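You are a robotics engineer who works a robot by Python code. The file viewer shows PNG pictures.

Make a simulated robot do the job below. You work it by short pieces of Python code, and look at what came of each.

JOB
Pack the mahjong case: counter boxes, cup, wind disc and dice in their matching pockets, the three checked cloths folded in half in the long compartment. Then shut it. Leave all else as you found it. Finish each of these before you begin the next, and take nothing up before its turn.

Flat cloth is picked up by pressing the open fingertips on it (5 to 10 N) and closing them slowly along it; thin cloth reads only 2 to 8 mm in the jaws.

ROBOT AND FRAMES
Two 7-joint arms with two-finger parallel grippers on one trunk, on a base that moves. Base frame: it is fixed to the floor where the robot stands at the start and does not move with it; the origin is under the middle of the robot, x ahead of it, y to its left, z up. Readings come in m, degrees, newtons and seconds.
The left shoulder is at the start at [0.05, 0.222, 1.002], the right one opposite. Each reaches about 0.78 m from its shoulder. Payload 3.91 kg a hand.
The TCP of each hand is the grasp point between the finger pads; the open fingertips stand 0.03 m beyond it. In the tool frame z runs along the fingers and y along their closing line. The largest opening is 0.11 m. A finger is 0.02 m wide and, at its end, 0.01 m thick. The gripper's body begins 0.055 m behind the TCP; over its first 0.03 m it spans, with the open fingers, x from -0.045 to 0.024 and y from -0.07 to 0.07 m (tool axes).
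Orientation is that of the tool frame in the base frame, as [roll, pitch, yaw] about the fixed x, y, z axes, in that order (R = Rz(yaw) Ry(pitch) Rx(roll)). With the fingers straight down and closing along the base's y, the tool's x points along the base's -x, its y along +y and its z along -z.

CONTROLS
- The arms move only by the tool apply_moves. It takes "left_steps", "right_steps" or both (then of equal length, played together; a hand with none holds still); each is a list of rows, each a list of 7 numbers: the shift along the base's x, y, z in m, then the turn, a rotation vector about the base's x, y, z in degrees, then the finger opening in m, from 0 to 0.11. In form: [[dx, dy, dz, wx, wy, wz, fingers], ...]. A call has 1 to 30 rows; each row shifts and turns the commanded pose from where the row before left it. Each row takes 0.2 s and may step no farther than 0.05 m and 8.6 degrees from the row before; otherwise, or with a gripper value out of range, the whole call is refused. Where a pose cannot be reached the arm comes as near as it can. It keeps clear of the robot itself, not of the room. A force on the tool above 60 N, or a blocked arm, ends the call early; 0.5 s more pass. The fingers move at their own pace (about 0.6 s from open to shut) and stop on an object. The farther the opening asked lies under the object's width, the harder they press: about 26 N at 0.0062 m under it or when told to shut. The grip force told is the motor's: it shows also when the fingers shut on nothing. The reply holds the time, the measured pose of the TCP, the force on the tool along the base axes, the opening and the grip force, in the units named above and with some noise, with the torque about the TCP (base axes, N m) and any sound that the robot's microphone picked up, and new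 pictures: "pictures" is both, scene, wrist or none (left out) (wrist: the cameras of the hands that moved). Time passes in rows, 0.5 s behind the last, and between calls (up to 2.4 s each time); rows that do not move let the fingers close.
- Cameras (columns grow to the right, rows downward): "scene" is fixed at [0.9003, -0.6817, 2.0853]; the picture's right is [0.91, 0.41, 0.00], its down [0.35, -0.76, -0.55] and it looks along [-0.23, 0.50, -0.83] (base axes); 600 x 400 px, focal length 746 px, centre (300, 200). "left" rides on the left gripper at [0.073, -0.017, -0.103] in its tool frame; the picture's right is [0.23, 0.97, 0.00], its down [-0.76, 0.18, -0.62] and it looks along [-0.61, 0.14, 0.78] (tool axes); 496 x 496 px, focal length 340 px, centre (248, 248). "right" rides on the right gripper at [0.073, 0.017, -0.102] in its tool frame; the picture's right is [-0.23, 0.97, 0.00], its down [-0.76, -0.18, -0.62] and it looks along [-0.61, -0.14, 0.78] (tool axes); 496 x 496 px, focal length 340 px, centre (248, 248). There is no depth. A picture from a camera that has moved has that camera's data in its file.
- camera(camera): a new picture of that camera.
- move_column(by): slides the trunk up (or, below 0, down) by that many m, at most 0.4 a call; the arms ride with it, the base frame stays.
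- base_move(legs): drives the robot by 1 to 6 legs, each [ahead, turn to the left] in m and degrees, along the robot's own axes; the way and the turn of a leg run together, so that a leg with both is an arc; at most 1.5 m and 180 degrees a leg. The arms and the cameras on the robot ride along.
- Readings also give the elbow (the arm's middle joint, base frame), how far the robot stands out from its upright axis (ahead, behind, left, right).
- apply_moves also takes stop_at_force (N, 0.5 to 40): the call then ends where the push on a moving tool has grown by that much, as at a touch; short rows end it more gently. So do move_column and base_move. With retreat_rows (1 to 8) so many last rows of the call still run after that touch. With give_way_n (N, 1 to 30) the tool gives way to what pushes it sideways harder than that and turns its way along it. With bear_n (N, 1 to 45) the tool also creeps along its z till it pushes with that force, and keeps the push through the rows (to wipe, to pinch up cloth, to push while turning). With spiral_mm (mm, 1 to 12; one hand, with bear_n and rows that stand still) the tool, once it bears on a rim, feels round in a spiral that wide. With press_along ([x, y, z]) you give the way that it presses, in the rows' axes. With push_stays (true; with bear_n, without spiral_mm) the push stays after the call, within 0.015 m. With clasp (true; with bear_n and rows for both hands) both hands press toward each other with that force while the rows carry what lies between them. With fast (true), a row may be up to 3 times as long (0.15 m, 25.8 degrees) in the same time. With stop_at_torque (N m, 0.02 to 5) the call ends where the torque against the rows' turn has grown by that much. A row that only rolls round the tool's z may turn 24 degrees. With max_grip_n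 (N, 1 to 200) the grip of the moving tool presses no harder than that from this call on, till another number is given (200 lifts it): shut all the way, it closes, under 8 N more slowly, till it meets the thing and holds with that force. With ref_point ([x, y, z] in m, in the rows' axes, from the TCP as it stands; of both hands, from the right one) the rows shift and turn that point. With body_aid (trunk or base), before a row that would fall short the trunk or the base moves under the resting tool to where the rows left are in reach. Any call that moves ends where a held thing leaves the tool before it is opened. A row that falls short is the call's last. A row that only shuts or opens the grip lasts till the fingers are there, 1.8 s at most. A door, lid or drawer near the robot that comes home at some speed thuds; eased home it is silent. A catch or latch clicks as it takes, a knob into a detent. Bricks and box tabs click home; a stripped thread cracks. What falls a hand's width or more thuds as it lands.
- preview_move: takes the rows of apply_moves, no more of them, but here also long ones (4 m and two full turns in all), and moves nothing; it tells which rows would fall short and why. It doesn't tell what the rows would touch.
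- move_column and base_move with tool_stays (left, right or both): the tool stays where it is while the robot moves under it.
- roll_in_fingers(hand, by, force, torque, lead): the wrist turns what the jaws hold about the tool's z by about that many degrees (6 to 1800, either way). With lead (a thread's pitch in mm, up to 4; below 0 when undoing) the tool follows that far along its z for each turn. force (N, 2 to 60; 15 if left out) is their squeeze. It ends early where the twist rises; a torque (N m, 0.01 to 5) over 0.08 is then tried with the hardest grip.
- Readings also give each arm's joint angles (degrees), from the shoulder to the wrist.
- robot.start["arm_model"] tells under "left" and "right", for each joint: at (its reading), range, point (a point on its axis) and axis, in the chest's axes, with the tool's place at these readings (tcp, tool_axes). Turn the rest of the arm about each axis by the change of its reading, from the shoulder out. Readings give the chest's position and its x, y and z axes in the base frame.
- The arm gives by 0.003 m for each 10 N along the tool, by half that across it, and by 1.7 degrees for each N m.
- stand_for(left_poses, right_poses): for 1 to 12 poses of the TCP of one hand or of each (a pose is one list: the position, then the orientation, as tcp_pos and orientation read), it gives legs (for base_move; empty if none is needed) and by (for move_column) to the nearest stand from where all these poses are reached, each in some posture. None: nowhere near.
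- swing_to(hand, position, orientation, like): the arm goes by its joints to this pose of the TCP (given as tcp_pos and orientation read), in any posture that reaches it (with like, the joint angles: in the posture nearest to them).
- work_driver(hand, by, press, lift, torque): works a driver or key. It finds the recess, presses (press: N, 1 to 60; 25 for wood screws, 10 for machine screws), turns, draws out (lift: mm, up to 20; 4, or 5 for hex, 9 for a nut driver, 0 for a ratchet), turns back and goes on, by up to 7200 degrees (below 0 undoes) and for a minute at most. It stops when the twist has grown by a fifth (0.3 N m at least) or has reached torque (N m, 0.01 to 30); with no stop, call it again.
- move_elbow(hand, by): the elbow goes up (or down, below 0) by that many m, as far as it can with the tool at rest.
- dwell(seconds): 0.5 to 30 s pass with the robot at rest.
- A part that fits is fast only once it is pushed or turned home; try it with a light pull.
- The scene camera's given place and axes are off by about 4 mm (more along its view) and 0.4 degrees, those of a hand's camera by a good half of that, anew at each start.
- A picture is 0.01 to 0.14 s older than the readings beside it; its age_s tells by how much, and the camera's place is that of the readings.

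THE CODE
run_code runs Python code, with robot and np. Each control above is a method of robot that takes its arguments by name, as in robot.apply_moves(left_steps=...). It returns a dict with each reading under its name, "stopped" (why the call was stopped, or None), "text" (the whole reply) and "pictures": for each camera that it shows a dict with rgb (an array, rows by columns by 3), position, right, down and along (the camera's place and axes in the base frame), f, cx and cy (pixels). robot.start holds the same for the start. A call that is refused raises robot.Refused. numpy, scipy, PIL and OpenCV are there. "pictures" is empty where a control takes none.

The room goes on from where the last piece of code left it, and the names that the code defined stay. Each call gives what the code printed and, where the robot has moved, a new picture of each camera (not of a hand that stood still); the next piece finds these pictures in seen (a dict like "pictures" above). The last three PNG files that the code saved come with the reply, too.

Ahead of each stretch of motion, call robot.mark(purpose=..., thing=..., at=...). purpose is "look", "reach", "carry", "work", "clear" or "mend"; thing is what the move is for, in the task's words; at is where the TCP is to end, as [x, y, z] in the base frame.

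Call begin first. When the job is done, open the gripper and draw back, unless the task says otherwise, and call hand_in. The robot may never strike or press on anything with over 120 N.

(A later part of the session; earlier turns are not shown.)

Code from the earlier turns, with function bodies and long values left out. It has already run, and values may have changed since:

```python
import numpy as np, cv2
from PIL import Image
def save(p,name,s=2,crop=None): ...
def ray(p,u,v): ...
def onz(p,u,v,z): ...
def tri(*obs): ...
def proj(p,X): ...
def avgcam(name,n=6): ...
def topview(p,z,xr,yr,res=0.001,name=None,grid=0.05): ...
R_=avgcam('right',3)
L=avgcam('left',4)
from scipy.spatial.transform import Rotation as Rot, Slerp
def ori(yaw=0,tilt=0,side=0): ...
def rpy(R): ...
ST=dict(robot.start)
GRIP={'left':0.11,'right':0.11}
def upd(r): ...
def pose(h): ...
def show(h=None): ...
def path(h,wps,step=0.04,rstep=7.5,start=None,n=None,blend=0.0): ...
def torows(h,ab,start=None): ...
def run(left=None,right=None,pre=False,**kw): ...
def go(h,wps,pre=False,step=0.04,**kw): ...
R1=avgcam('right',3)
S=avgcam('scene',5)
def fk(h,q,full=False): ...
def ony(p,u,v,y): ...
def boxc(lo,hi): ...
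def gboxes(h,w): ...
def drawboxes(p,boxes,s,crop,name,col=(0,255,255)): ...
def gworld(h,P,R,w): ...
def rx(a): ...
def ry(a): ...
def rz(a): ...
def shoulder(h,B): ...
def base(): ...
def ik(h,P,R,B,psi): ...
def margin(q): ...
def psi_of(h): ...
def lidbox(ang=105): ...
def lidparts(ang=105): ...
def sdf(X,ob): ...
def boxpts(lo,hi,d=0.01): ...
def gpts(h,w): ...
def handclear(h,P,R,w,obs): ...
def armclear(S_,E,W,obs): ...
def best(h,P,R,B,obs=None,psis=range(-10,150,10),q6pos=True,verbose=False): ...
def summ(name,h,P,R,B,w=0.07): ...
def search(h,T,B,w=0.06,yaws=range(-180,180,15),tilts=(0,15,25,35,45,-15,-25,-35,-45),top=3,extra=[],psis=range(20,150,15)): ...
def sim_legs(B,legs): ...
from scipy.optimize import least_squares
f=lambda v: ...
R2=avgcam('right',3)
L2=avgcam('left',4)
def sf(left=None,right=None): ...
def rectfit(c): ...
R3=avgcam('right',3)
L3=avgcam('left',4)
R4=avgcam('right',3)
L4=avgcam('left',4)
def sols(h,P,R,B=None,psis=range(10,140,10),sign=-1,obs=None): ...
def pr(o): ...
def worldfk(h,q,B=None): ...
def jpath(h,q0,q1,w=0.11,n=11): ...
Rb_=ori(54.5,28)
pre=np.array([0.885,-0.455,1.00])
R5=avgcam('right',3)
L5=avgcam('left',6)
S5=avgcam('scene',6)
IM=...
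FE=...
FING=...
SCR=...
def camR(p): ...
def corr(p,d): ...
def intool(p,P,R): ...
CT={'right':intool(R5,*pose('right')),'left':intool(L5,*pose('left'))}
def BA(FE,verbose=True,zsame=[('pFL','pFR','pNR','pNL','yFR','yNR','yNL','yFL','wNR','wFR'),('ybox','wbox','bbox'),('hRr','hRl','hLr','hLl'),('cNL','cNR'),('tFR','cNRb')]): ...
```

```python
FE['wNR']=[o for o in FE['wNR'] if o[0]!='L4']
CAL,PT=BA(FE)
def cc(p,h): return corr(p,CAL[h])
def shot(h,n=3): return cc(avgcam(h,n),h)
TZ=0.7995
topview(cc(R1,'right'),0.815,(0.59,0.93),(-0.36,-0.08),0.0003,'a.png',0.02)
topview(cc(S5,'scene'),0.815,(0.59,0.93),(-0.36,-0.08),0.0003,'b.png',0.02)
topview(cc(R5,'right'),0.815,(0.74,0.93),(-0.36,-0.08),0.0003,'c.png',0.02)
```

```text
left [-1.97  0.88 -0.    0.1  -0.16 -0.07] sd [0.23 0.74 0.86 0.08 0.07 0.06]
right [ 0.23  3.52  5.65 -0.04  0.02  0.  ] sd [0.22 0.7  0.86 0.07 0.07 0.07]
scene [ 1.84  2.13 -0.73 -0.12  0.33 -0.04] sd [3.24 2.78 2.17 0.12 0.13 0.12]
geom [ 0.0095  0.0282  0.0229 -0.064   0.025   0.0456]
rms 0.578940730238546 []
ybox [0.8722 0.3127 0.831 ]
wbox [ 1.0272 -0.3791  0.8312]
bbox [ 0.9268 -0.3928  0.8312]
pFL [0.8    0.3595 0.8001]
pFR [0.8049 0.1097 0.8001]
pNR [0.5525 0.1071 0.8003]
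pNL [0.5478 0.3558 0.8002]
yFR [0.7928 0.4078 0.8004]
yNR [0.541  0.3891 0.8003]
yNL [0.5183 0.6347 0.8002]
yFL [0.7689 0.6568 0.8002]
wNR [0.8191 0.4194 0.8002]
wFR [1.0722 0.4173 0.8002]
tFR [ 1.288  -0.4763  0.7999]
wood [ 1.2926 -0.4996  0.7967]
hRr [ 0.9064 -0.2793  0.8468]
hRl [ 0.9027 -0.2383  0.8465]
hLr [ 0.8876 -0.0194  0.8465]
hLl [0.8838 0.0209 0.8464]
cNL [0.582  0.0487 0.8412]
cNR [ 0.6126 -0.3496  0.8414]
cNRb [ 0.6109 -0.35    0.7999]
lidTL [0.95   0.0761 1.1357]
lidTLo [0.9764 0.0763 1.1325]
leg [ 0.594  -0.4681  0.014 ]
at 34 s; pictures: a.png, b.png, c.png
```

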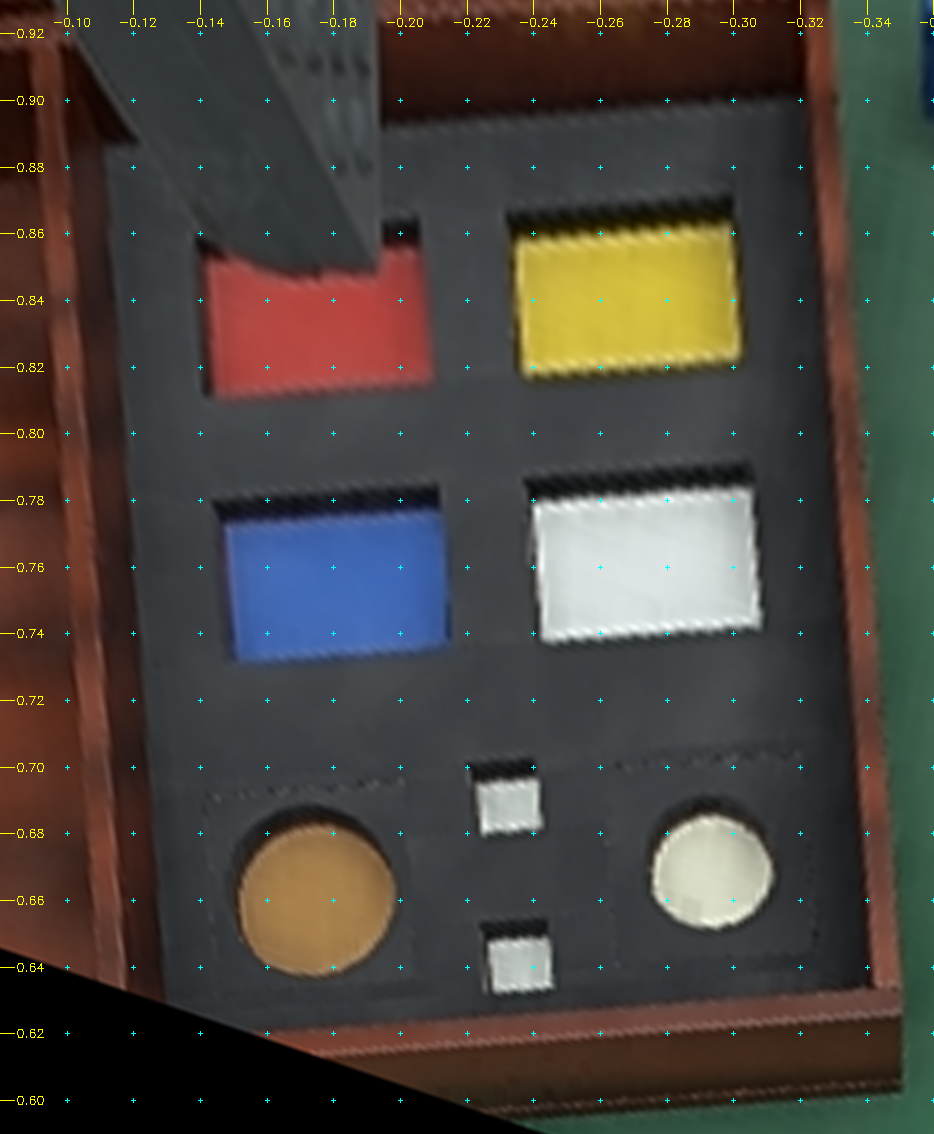

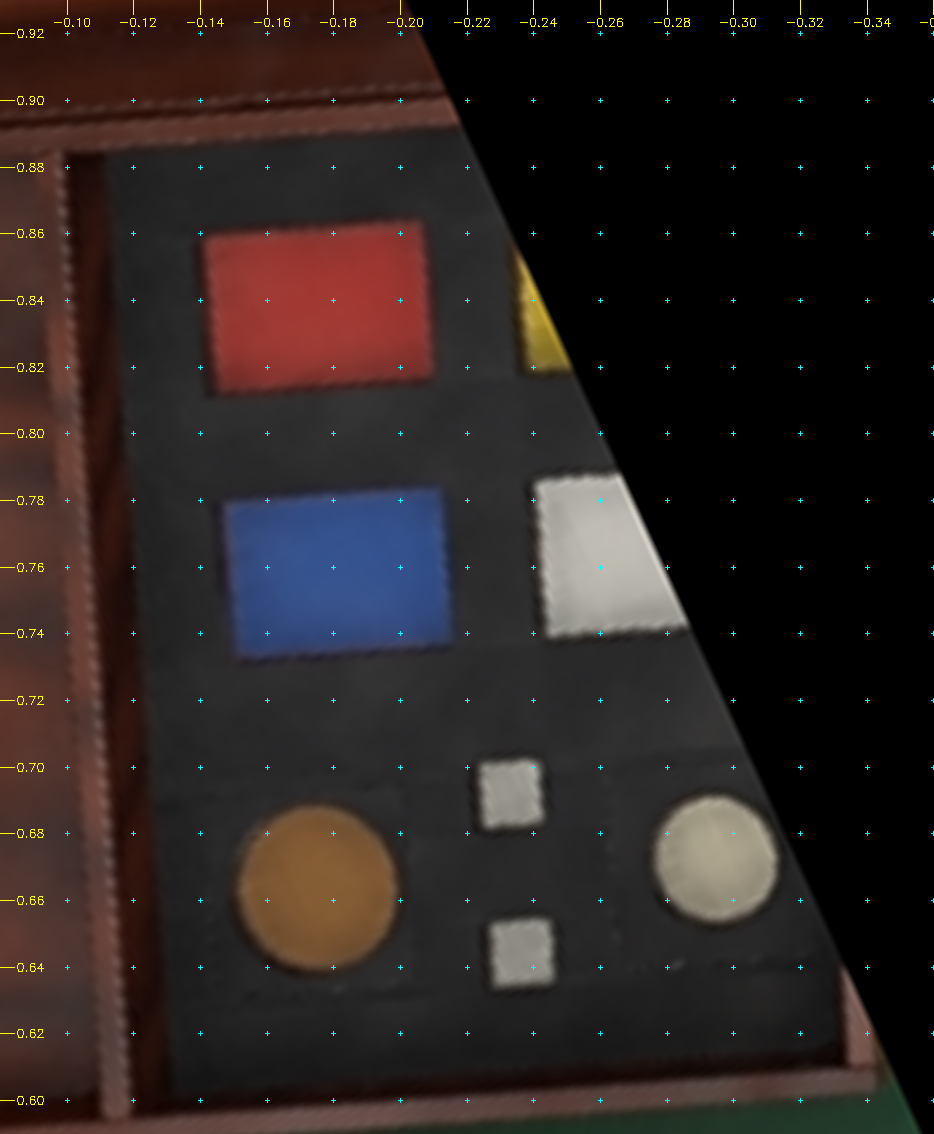

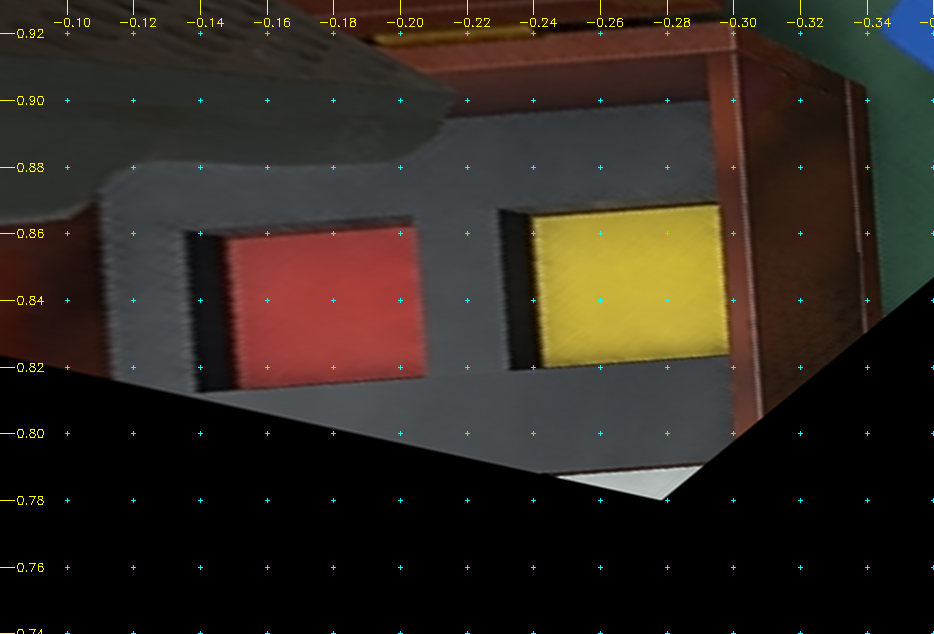

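```python
TZ=0.80; CY=4.35; CR=rz(CY); HL=np.array([0.880,0.0715,0.844])
def lidparts(ang=103.5):
    Rl=CR@ry(ang)
    return [(HL+Rl@np.array([-0.15,-0.2,0.015]),Rl,np.array([0.151,0.2,0.015])),(HL+Rl@np.array([-0.25,-0.2,0.047]),Rl,np.array([0.02,0.06,0.02])),(HL+Rl@np.array([-0.31,-0.2,0.015]),Rl,np.array([0.015,0.04,0.01]))]
TABLE=(np.array([0.89,0.1,0.78]),CR,np.array([0.35,0.6,0.02]))
def rview(p,c,yaw,half=(0.04,0.05),res=0.0002,name=None,rect=None,circ=None):
    """view of plane z=c[2] centred at c, picture up = heading yaw, left = yaw+90"""
    a=np.arange(half[0],-half[0],-res); b=np.arange(half[1],-half[1],-res); A,B_=np.meshgrid(a,b,indexing='ij')
    X=np.array(c)+A[...,None]*rz(yaw)[:,0]+B_[...,None]*rz(yaw)[:,1]; D=X-p['position']; zz=D@p['along']
    U=p['cx']+p['f']*(D@p['right'])/zz; V=p['cy']+p['f']*(D@p['down'])/zz
    im=np.clip(cv2.remap(np.asarray(p['rgb']).astype(np.float32),(U-0.5).astype(np.float32),(V-0.5).astype(np.float32),cv2.INTER_CUBIC),0,255).astype(np.uint8).copy()
    cy,cx=half[0]/res,half[1]/res
    if rect or circ: cv2.drawMarker(im,(int(round(cx)),int(round(cy))),(0,255,255),cv2.MARKER_CROSS,14,1)
    if rect: cv2.rectangle(im,(int(round(cx-rect[1]/2/res)),int(round(cy-rect[0]/2/res))),(int(round(cx+rect[1]/2/res)),int(round(cy+rect[0]/2/res))),(0,255,255),1)
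    if circ: cv2.circle(im,(int(round(cx)),int(round(cy))),int(round(circ/2/res)),(0,255,255),1,cv2.LINE_AA)
    if name: Image.fromarray(im).save(name)
    return im
def hs(ims,name): Image.fromarray(np.hstack(ims)).save(name)
r5=cc(R5,'right'); l5=cc(L5,'left')
hs([rview(r5,PT['bbox'],54.5,rect=(0.045,0.065)),rview(r5,PT['wbox'],56,rect=(0.045,0.065)),rview(l5,PT['ybox'],12,rect=(0.045,0.065))],'a.png')
PK={'yellow':np.array([0.844,-0.2678,0.816]),'red':np.array([0.837,-0.1742,0.816]),'blue':np.array([0.7575,-0.1802,0.816]),'white':np.array([0.7645,-0.2738,0.816])}
rows=[np.hstack([rview(p,PK[k],CY,rect=(0.049,0.069),res=0.00025) for k in PK]) for p in (cc(R1,'right'),cc(S5,'scene'),r5,cc(L2,'left'))]
Image.fromarray(np.vstack(rows)).save('b.png')
```

```text
at 34 s; pictures: a.png, b.png
```

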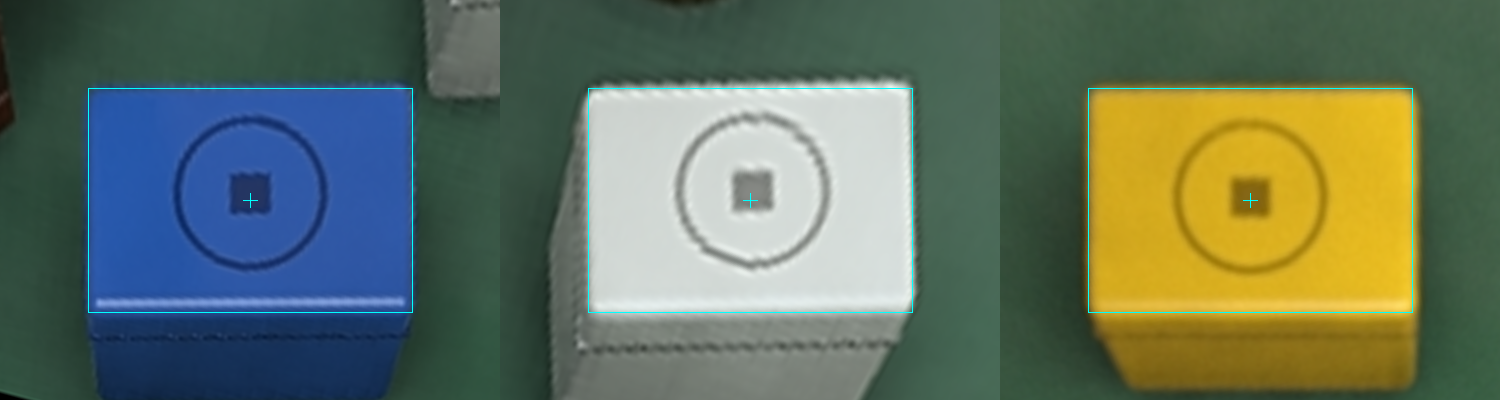

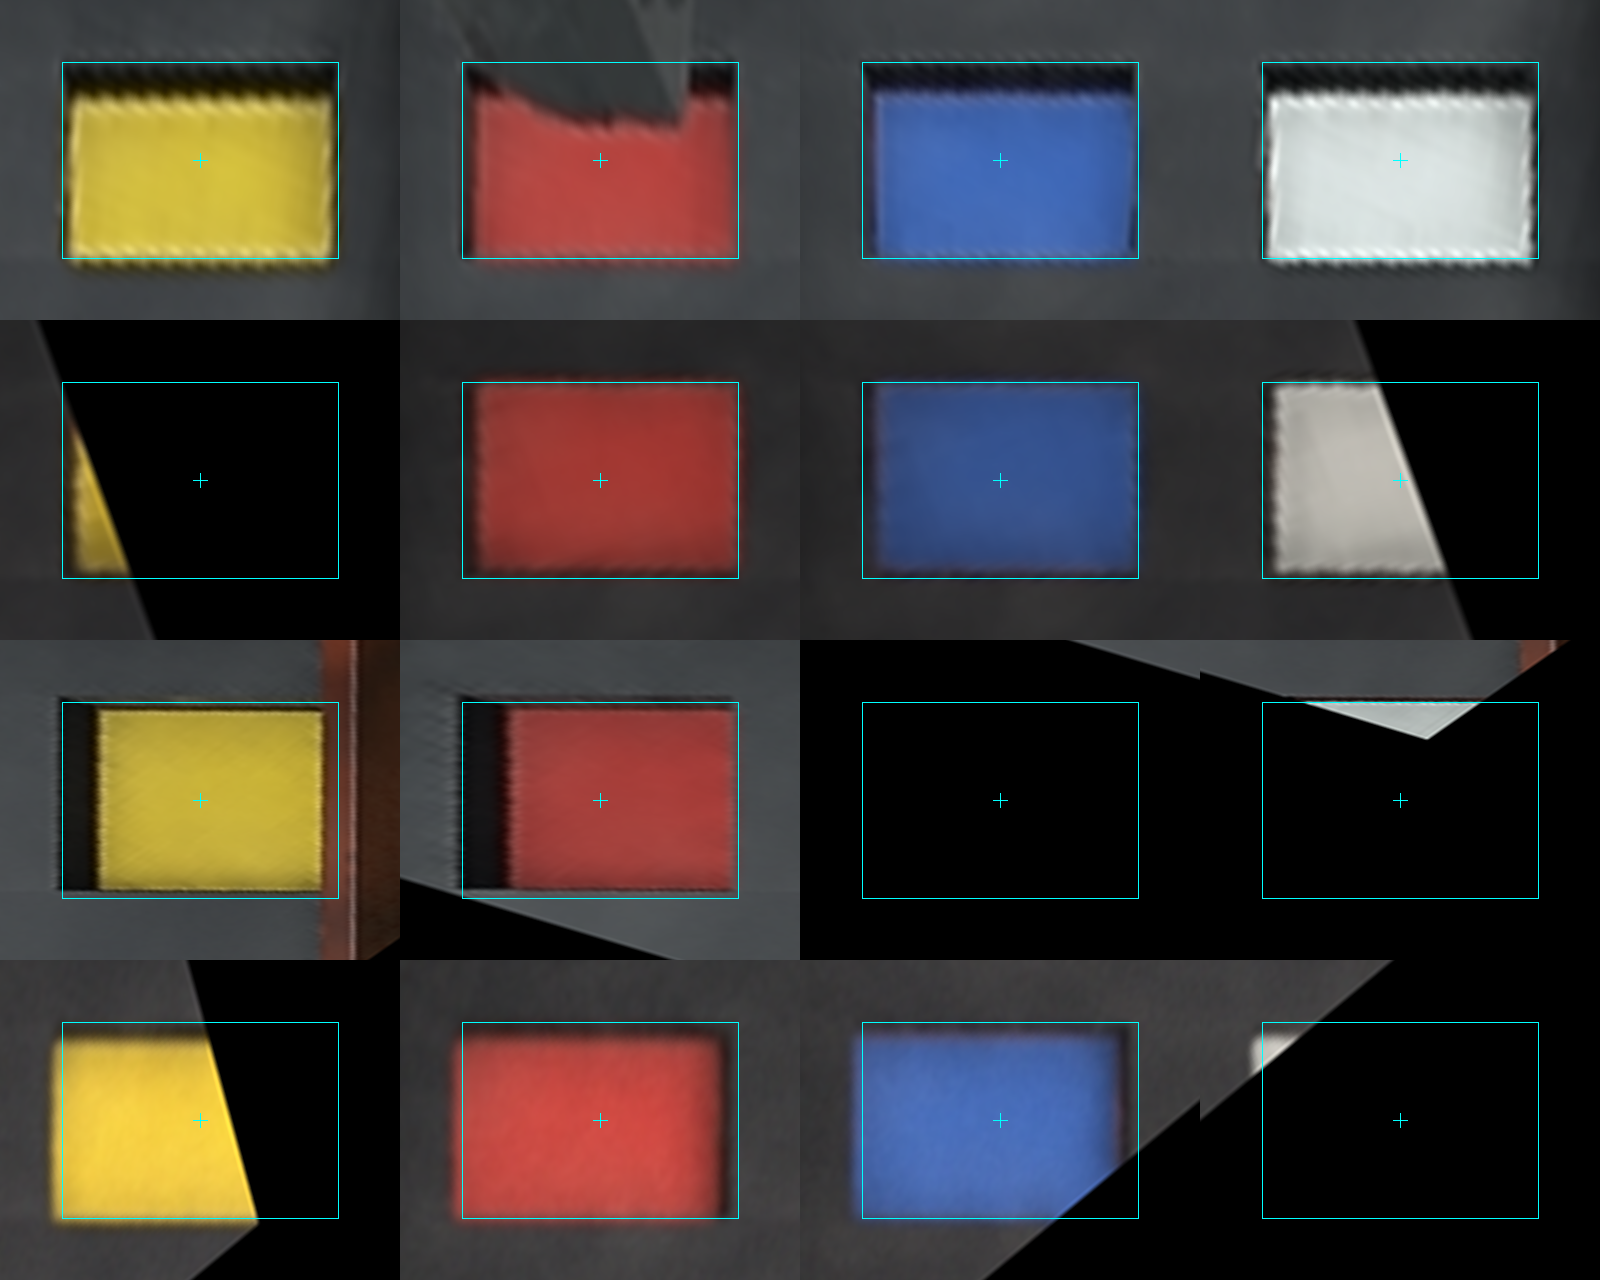

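```python
def curve(h,wps,vmax=0.04,rmax=7.5,v0=0.02,v1=0.008,blend=0.04,start=None,n=None,acc=0.012):
    """smooth path through waypoints (pos,R,grip); corners are rounded by `blend`; eased at both ends"""
    p,R=start[:2] if start else pose(h); g=start[2] if start and len(start)>2 else GRIP[h]
    K=[(p,R,g)]
    for w in wps:
        K.append((np.array(w[0],float) if w[0] is not None else K[-1][0],w[1] if len(w)>1 and w[1] is not None else K[-1][1],w[2] if len(w)>2 and w[2] is not None else K[-1][2]))
    R0=K[0][1]; seg=[]
    for a,b in zip(K[:-1],K[1:]):
        rv=Rot.from_matrix(b[1]@a[1].T).as_rotvec(); seg.append((max(np.linalg.norm(b[0]-a[0]),np.degrees(np.linalg.norm(rv))/rmax*vmax,1e-4),rv))
    Ls=np.r_[0,np.cumsum([s[0] for s in seg])]
    def raw(s):
        i=int(min(max(np.searchsorted(Ls,s,'right')-1,0),len(seg)-1)); f=(s-Ls[i])/seg[i][0]
        return K[i][0]+(K[i+1][0]-K[i][0])*f,Rot.from_rotvec(seg[i][1]*f).as_matrix()@K[i][1],K[i+1][2]
    def at(s):
        P,R,g=raw(s)
        for i in range(1,len(K)-1):
            b=min(blend,seg[i-1][0]/2,seg[i][0]/2)
            if abs(s-Ls[i])<b:
                t=(s-Ls[i]+b)/(2*b); P=(1-t)**2*raw(Ls[i]-b)[0]+2*t*(1-t)*K[i][0]+t*t*raw(Ls[i]+b)[0]
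        return P,R,g
    Ltot=Ls[-1]; ss=np.linspace(0,Ltot,400)
    v=np.minimum(vmax,np.minimum(np.sqrt(v0**2+2*acc*ss),np.sqrt(v1**2+2*acc*(Ltot-ss))))
    T=np.r_[0,np.cumsum(np.diff(ss)/((v[1:]+v[:-1])/2))]; N=max(int(np.ceil(T[-1])),n or 1)
    return [at(s) for s in np.interp(np.linspace(0,T[-1],N+1)[1:],T,ss)]
def both(lw,rw,**kw):
    n=max(len(curve('left',lw,**kw)),len(curve('right',rw,**kw))); return curve('left',lw,n=n,**kw),curve('right',rw,n=n,**kw)
def cbox(u0,u1,v0,v1,z0,z1):
    o=np.array([0.582,0.0487,0]); return (o+CR@np.array([(u0+u1)/2,(v0+v1)/2,(z0+z1)/2]),CR,np.array([u1-u0,v1-v0,z1-z0])/2)
WALLS=[cbox(0,0.008,-0.4,0,0.8,0.8413),cbox(0.292,0.3,-0.4,0,0.8,0.8413),cbox(0,0.3,-0.008,0,0.8,0.8413),cbox(0,0.3,-0.4,-0.392,0.8,0.8413),cbox(0,0.3,-0.183,-0.175,0.8,0.8413)]
def chk(h,ab,extra=[]):
    a=[handclear(h,P,R,g,lidparts()) for P,R,g in ab]; b=[handclear(h,P,R,g,WALLS+extra) for P,R,g in ab]
    print(h,len(ab),'rows; lid %.3f at %d, walls %.3f at %d'%(min(a),np.argmin(a),min(b),np.argmin(b)))
def hold(ab,g,n=1): return [(ab[-1][0],ab[-1][1],g)]*n
def tcp_for(c,R,low,back=0.022):
    """TCP so that the pads sit at xy of c and the lowest fingertip corner is at height low"""
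    z=R[:,2]; dz=0.03*-z[2]+0.01*abs(R[2,0]); P=np.array([c[0],c[1],0.])-back*np.array([z[0],z[1],0]); P[2]=low+dz; return P
Cb=PT['bbox']+0.0007*rz(54.5)[:,0]; Cy=PT['ybox'].copy()
Rb_=ori(54.5,28); Ry_=ori(12,15)
Pb=tcp_for(Cb,Rb_,TZ+0.011); Py=tcp_for(Cy,Ry_,TZ+0.011)
la,ra=both([(Py+[-0.004,0,0.045],Ry_,0.085),(Py,)],[(Pb+[-0.005,-0.007,0.045],Rb_,0.085),(Pb,)],vmax=0.035)
chk('left',la);chk('right',ra); print(Pb,Py)
run(la,ra,pre=True)
```

```text
left 7 rows; lid 0.166 at 0, walls 0.173 at 6
right 7 rows; lid 0.035 at 5, walls 0.021 at 6
[ 0.9212 -0.4007  0.8422] [0.8666 0.3115 0.8426]
7 rows: every row is in reach
at 34 s; pictures: scene
```

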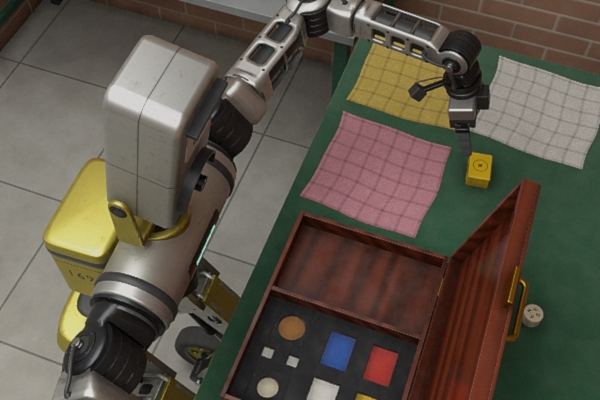

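```python
robot.mark(purpose='reach',thing='blue and yellow counter boxes',at=list(Pb))
run(la,ra); show()
r6=shot('right',2); l6=shot('left',3)
hs([rview(r6,Cb+[0,0,0.0005],54.5,rect=(0.045,0.065),half=(0.04,0.06)),rview(l6,Cy+[0,0,0.0005],12,rect=(0.045,0.065),half=(0.04,0.06))],'a.png')
```

```text
left [0.8675, 0.3116, 0.8426] [-179.9, 14.9, -168.1] F [-0.3, -1.6, -0.9] w 0.0849 0.0 J [104.7, 67.6, -121.8, 77.8, -84.1, 59.0, -165.9] el [0.542, 0.285, 1.105]
right [0.9207, -0.4009, 0.8418] [179.9, 28.0, -125.5] F [-0.3, -1.9, 1.7] w 0.0849 0.0 J [103.4, 61.0, -121.0, 107.0, 93.5, -41.9, -5.4] el [0.683, -0.67, 1.109]
t 36.0 base [0.4236, -0.2229, 6.7] chest [0.4223, -0.2228, 1.082]
  > left joints allow a turn about the tool's z of: [0.0, -340.0]
  > right joints allow a turn about the tool's z of: [180.0, -160.0]
  > stops so far: 2
at 36 s; pictures: scene, right, left, a.png
```

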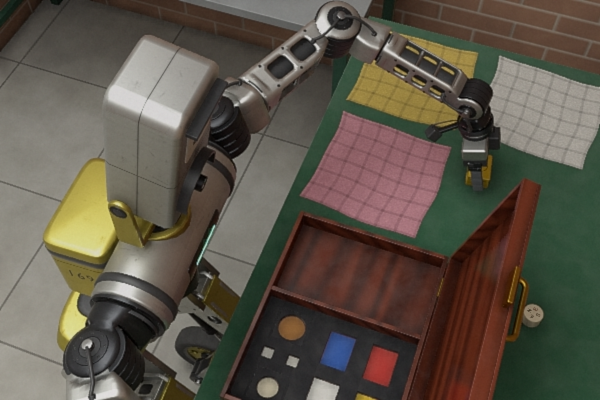

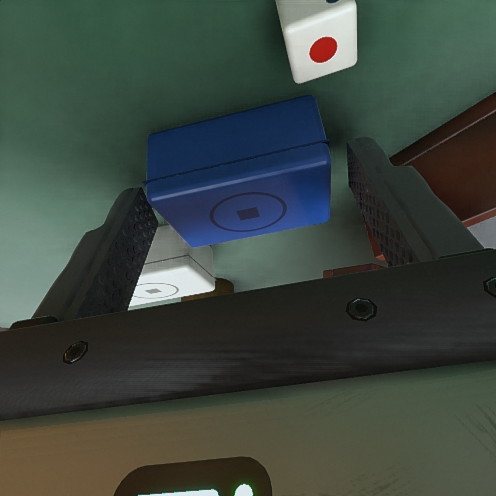

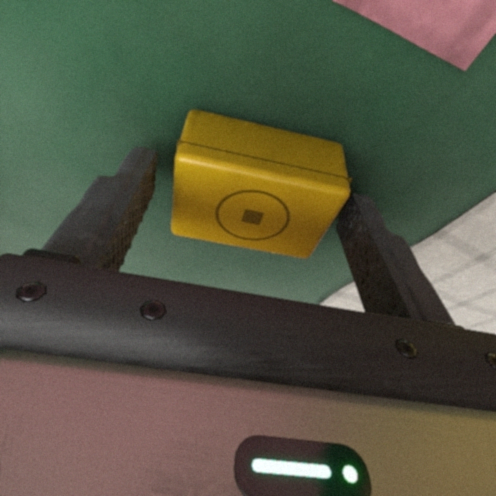

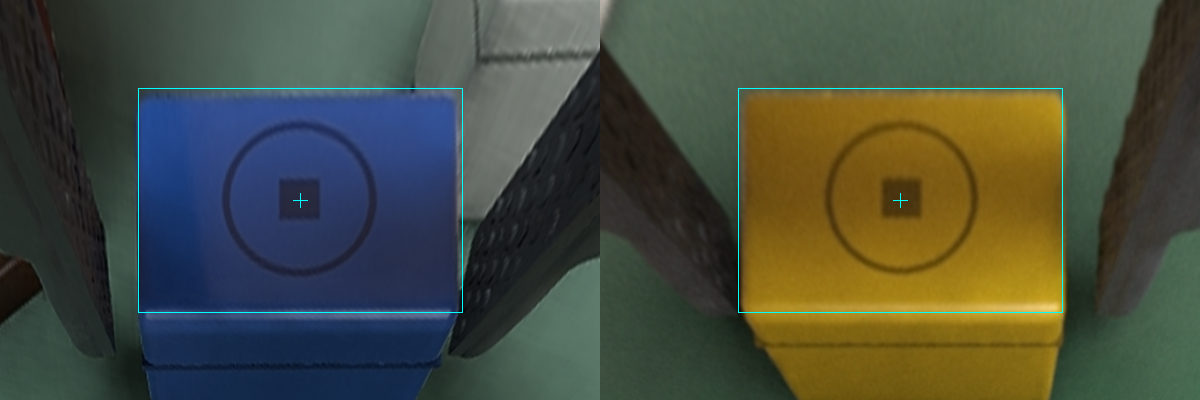

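```python
def cur(h,g): P,R=pose(h); return [(P,R,g)]
run(cur('left',0.055),cur('right',0.055)); show()
def inhand(h,Ctop):
    P,R=pose(h); o=R.T@(Ctop-P); o[1]=0; return o
ob=inhand('right',np.r_[Cb[:2],0.832]); oy=inhand('left',np.r_[Cy[:2],0.832]); print(ob,oy)
def tcp_over(c,ztop,R,o): return np.r_[c[:2],ztop]-R@o
Rp=ori(CY,28); Hb=tcp_over(PK['blue'],0.816+0.032+0.012,Rp,ob)
rw=[(Pb+[-0.015,-0.01,0.07],ori(52,28),0.055),([0.80,-0.30,0.925],ori(25,28)),(Hb+[0,0,0.04],Rp),(Hb,)]
lw=[(Py+[-0.005,0,0.07],Ry_,0.055),([0.80,0.10,0.93],ori(CY,15))]
la,ra=both(lw,rw); chk('left',la); chk('right',ra); r=run(la,ra,pre=True)
if 'every row' in r['text'] and ST['right_grip_width']>0.058 and ST['left_grip_width']>0.058:
    robot.mark(purpose='carry',thing='blue counter box',at=list(Hb))
    run(la,ra); show()
    r7=shot('right',2); save(r7,'r.png',3,(60,0,440,300))
    P,R=pose('right')
    hs([rview(r7,P+R@ob,CY,rect=(0.045,0.065),half=(0.04,0.06)),rview(r7,PK['blue'],CY,rect=(0.049,0.069),half=(0.04,0.06))],'a.png')
```

```text
left [0.8665, 0.3113, 0.8426] [180.0, 14.9, -168.1] F [-0.3, -1.7, -0.2] w 0.0651 26.1 J [104.8, 67.8, -121.9, 78.2, -84.3, 59.1, -165.7] el [0.541, 0.286, 1.105]
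right [0.9205, -0.4008, 0.8418] [179.9, 28.0, -125.5] F [-0.6, -1.3, 1.7] w 0.0651 26.0 J [103.4, 61.0, -121.0, 107.1, 93.5, -41.9, -5.4] el [0.683, -0.67, 1.109]
t 36.6 base [0.4236, -0.2229, 6.7] chest [0.4223, -0.2228, 1.082]
  > left joints allow a turn about the tool's z of: [0.0, -340.0]
  > right joints allow a turn about the tool's z of: [180.0, -160.0]
  > stops so far: 2
[-0.005   0.      0.0137] [-0.0029  0.      0.0117]
left 12 rows; lid 0.066 at 9, walls 0.057 at 10
right 12 rows; lid 0.037 at 0, walls 0.019 at 11
12 rows: every row is in reach
left [0.8003, 0.0998, 0.9303] [-179.9, 15.0, -175.1] F [-1.1, -0.3, -1.0] w 0.0651 25.6 J [120.5, 67.3, -118.4, 121.8, -92.0, 74.5, -128.4] el [0.533, 0.283, 1.14]
right [0.7475, -0.1806, 0.87] [-179.9, 28.0, -175.5] F [-1.8, -1.9, -0.5] w 0.0651 26.6 J [106.7, 5.9, -111.3, 126.2, 67.9, -80.1, 126.4] el [0.784, -0.417, 1.16]
t 39.6 base [0.4236, -0.2229, 6.7] chest [0.4224, -0.2228, 1.0813]
  > left joints allow a turn about the tool's z of: [40.0, -300.0]
  > right joints allow a turn about the tool's z of: [60.0, -310.0]
  > stops so far: 2
at 40 s; pictures: scene, right, left, r.png, a.png
```

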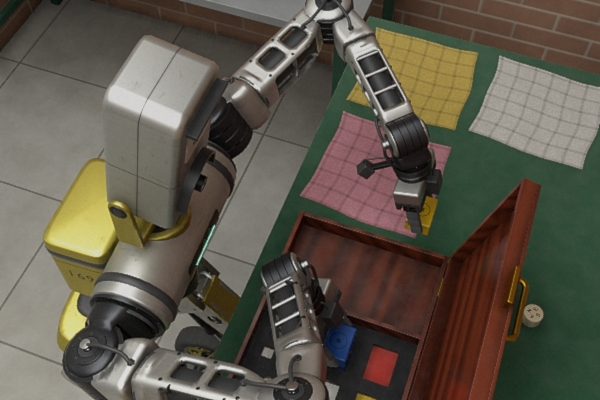

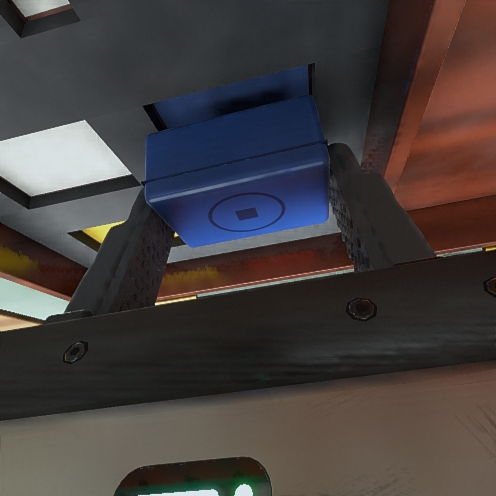

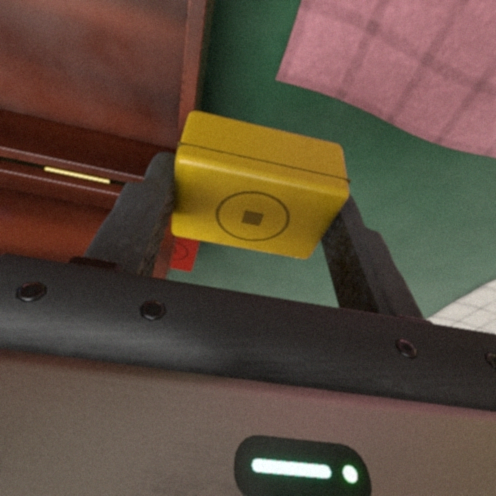

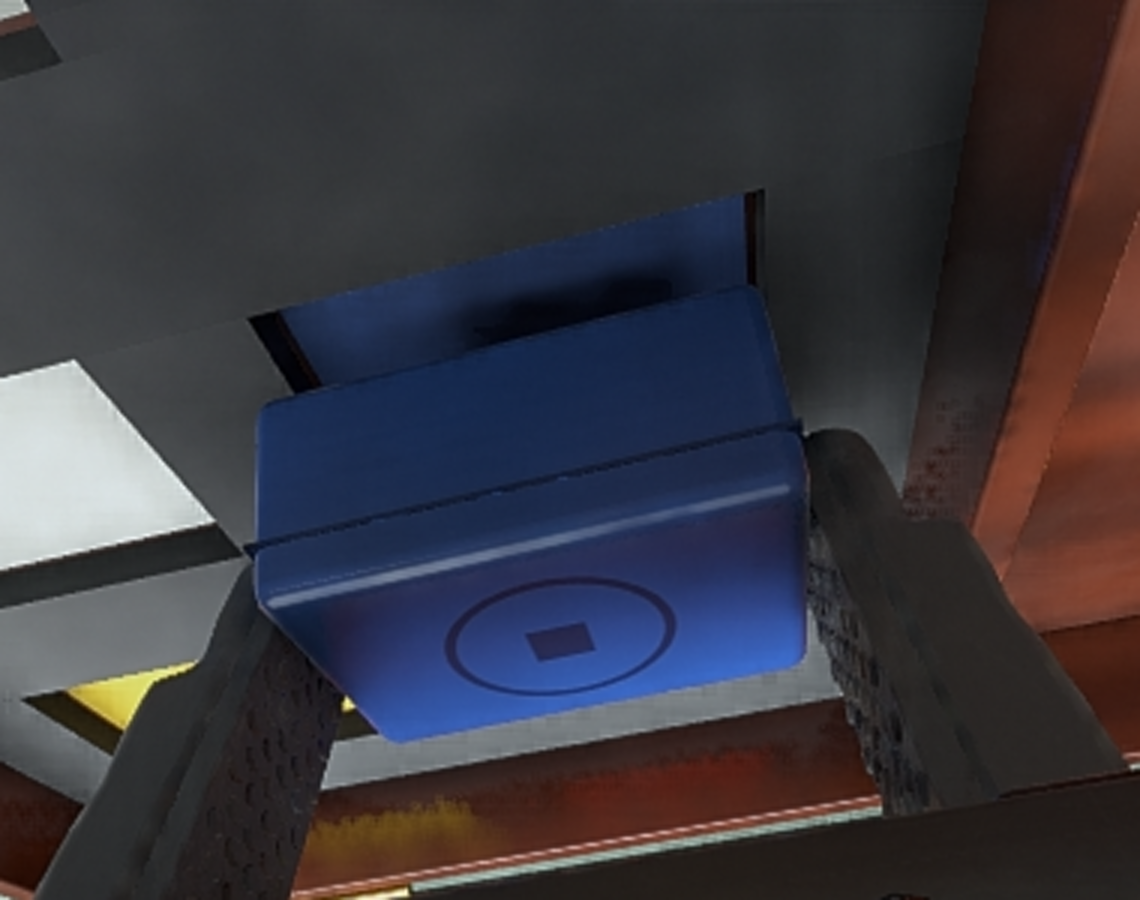

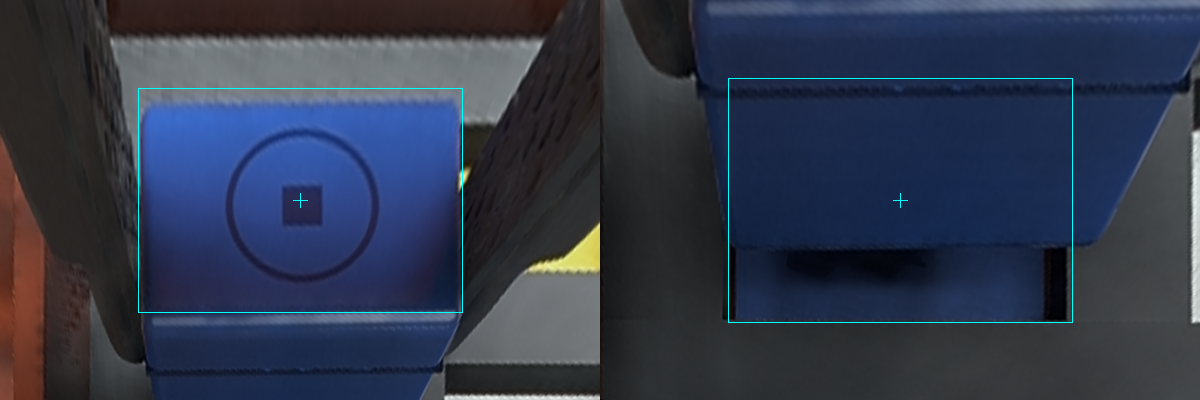

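```python
l7=shot('left',5); save(l7,'l.png',6,(130,190,260,300))
U,V=CR[:,0],CR[:,1]
for k in PK: PK[k]=PK[k]+0.001*V+0.0004*U
def lower(h,target,g,f=6,step=0.004):
    P,R=pose(h); target=np.array(target); ab=[(np.r_[target[:2],P[2]-0.003],R if len(target)==3 else R,g)]
    ab+=path(h,[(target,R,g)],step=step,start=ab[-1]); r=run(**{h:ab},stop_at_force=f); show(h); return r
Db=tcp_over(PK['blue'],0.809+0.032-0.002,Rp,ob+[0.0005,0,0])
robot.mark(purpose='carry',thing='blue counter box',at=list(Db))
lower('right',Db,0.055)
P,R=pose('right'); print('box top',P+R@ob)
r8=shot('right',2); save(r8,'r.png',3,(60,0,440,300))
```

```text
right [0.747, -0.18, 0.8498] [179.9, 28.0, -175.6] F [-1.6, -2.6, 0.7] w 0.0651 26.0 J [104.8, 4.4, -114.4, 125.3, 64.7, -78.7, 128.3] el [0.786, -0.409, 1.15]
t 41.3 base [0.4236, -0.2229, 6.7] chest [0.4223, -0.2228, 1.0816]
  > right joints allow a turn about the tool's z of: [70.0, -270.0]
  > stops so far: 2
box top [ 0.7578 -0.1791  0.84  ]
at 41 s; pictures: scene, right, l.png, r.png
```

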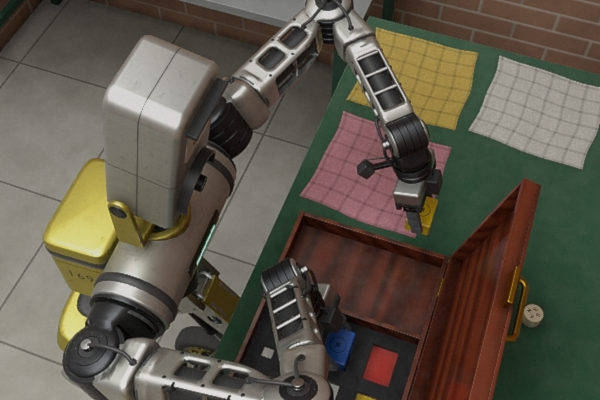

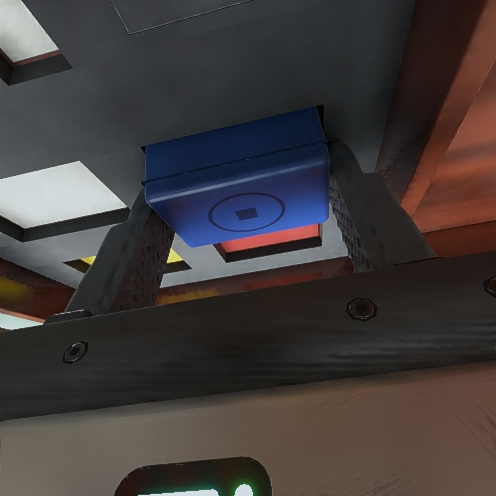

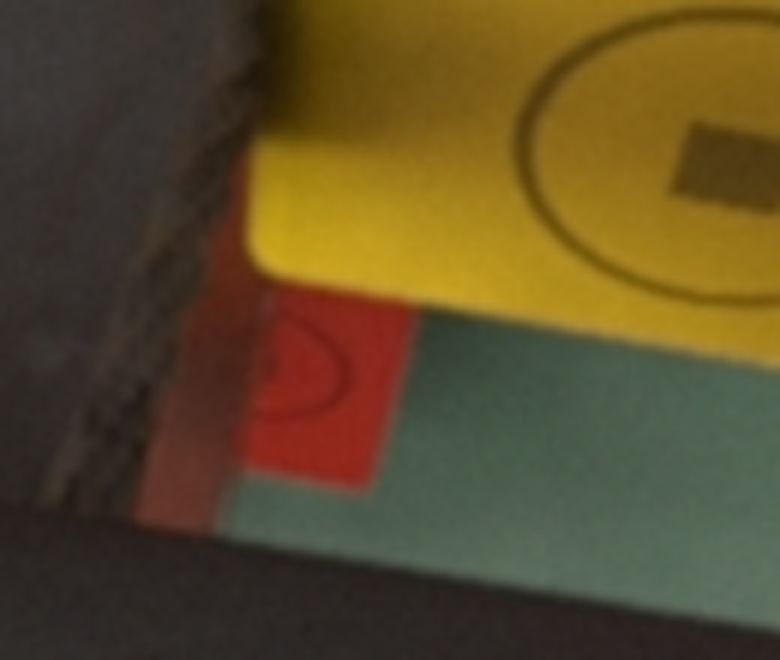

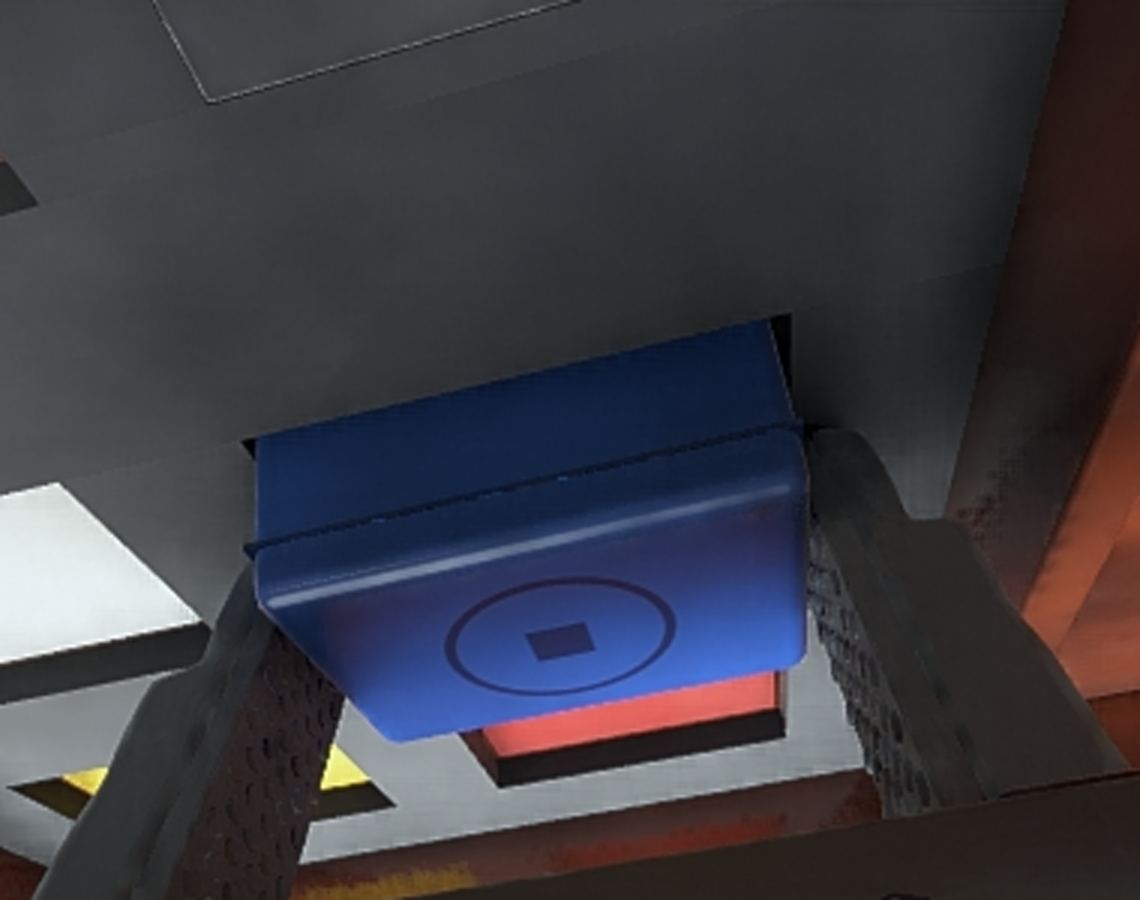

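```python
print('red',onz(l7,173.7,250.3,0.832),[onz(l7,130+u/6,190+v/6,0.832) for u,v in [(418,308),(368,492),(240,468)]])
Cw=PT['wbox']+0.0008*rz(56)[:,0]; Rw=ori(56.3,28); Pw=tcp_for(Cw,Rw,TZ+0.011); prew=Pw+[-0.012,-0.022,0.055]
P,R=pose('right')
ra=cur('right',0.075)*1
Ryp=ori(CY,15); Hy=tcp_over(PK['yellow'],0.816+0.032+0.012,Ryp,oy)
ra2=curve('right',[(P+[-0.003,0,0.06],R,0.075),([0.82,-0.40,0.935],ori(35,28),0.085),([0.93,-0.46,0.925],Rw),(prew,)],start=(P,R,0.075),v0=0.012)
la2=curve('left',[([0.81,-0.10,0.93],Ryp,0.055),(Hy+[-0.002,0,0.045],),(Hy,)],n=len(ra2)-2)
la2=cur('left',0.055)*4+la2
BB=[(np.r_[PK['blue'][:2],0.824],CR,np.array([0.0225,0.0325,0.016]))]
chk('right',ra2); chk('left',la2,BB)
ra2+=hold(ra2,0.085,len(la2)-len(ra2))
print([round(float(np.linalg.norm(a[0]-b[0])),2) for a,b in zip(la2,ra2)])
print(handclear('right',Pw,Rw,0.085,lidparts()))
r=run(la2,ra2,pre=True)
```

```text
red [0.9682 0.0718 0.832 ] [array([0.9458, 0.0918, 0.832 ]), array([0.9986, 0.0934, 0.832 ]), array([0.9997, 0.0722, 0.832 ])]
right 15 rows; lid 0.045 at 14, walls 0.008 at 0
left 17 rows; lid 0.049 at 16, walls 0.018 at 16
[0.29, 0.29, 0.31, 0.34, 0.36, 0.36, 0.36, 0.36, 0.35, 0.34, 0.33, 0.3, 0.27, 0.24, 0.22, 0.22, 0.22]
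0.028735139416095786
17 rows: every row is in reach
at 41 s; pictures: scene
```

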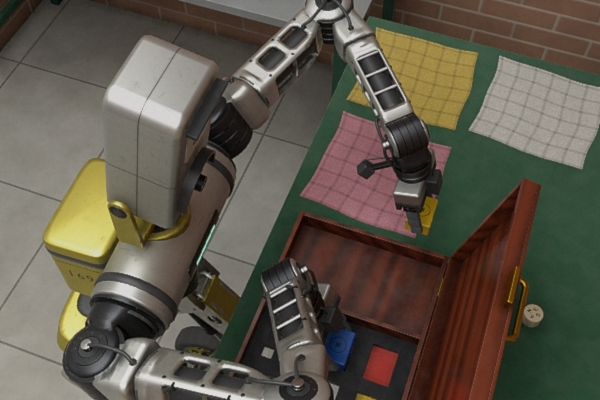

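```python
robot.mark(purpose='clear',thing='blue counter box',at=list(pose('right')[0]))
run(right=cur('right',0.075))
robot.mark(purpose='carry',thing='yellow counter box',at=list(Hy))
run(la2,ra2); show()
r9=shot('right',2); l9=shot('left',4)
P,R=pose('left')
hs([rview(l9,P+R@oy,CY,rect=(0.045,0.065),half=(0.04,0.05)),rview(l9,PK['yellow'],CY,rect=(0.049,0.069),half=(0.04,0.05)),rview(r9,np.r_[Cw[:2],0.8318],56.3,rect=(0.045,0.065))],'a.png')
```

```text
left [0.8378, -0.2672, 0.8704] [180.0, 15.0, -176.1] F [-0.2, -0.1, -1.1] w 0.0651 25.6 J [105.4, -4.4, -110.6, 90.9, -90.0, 68.8, -87.4] el [0.736, -0.005, 1.153]
right [1.0104, -0.409, 0.8968] [-179.8, 27.9, -123.9] F [0.0, -1.2, 1.2] w 0.0852 0.0 J [105.0, 50.3, -116.2, 83.0, 113.4, -51.1, -25.7] el [0.72, -0.631, 1.126]
t 45.8 base [0.4236, -0.2229, 6.7] chest [0.4223, -0.2228, 1.0813]
  > left joints allow a turn about the tool's z of: [80.0, -260.0]
  > right joints allow a turn about the tool's z of: [210.0, -150.0]
  > stops so far: 2
at 46 s; pictures: scene, right, left, a.png
```

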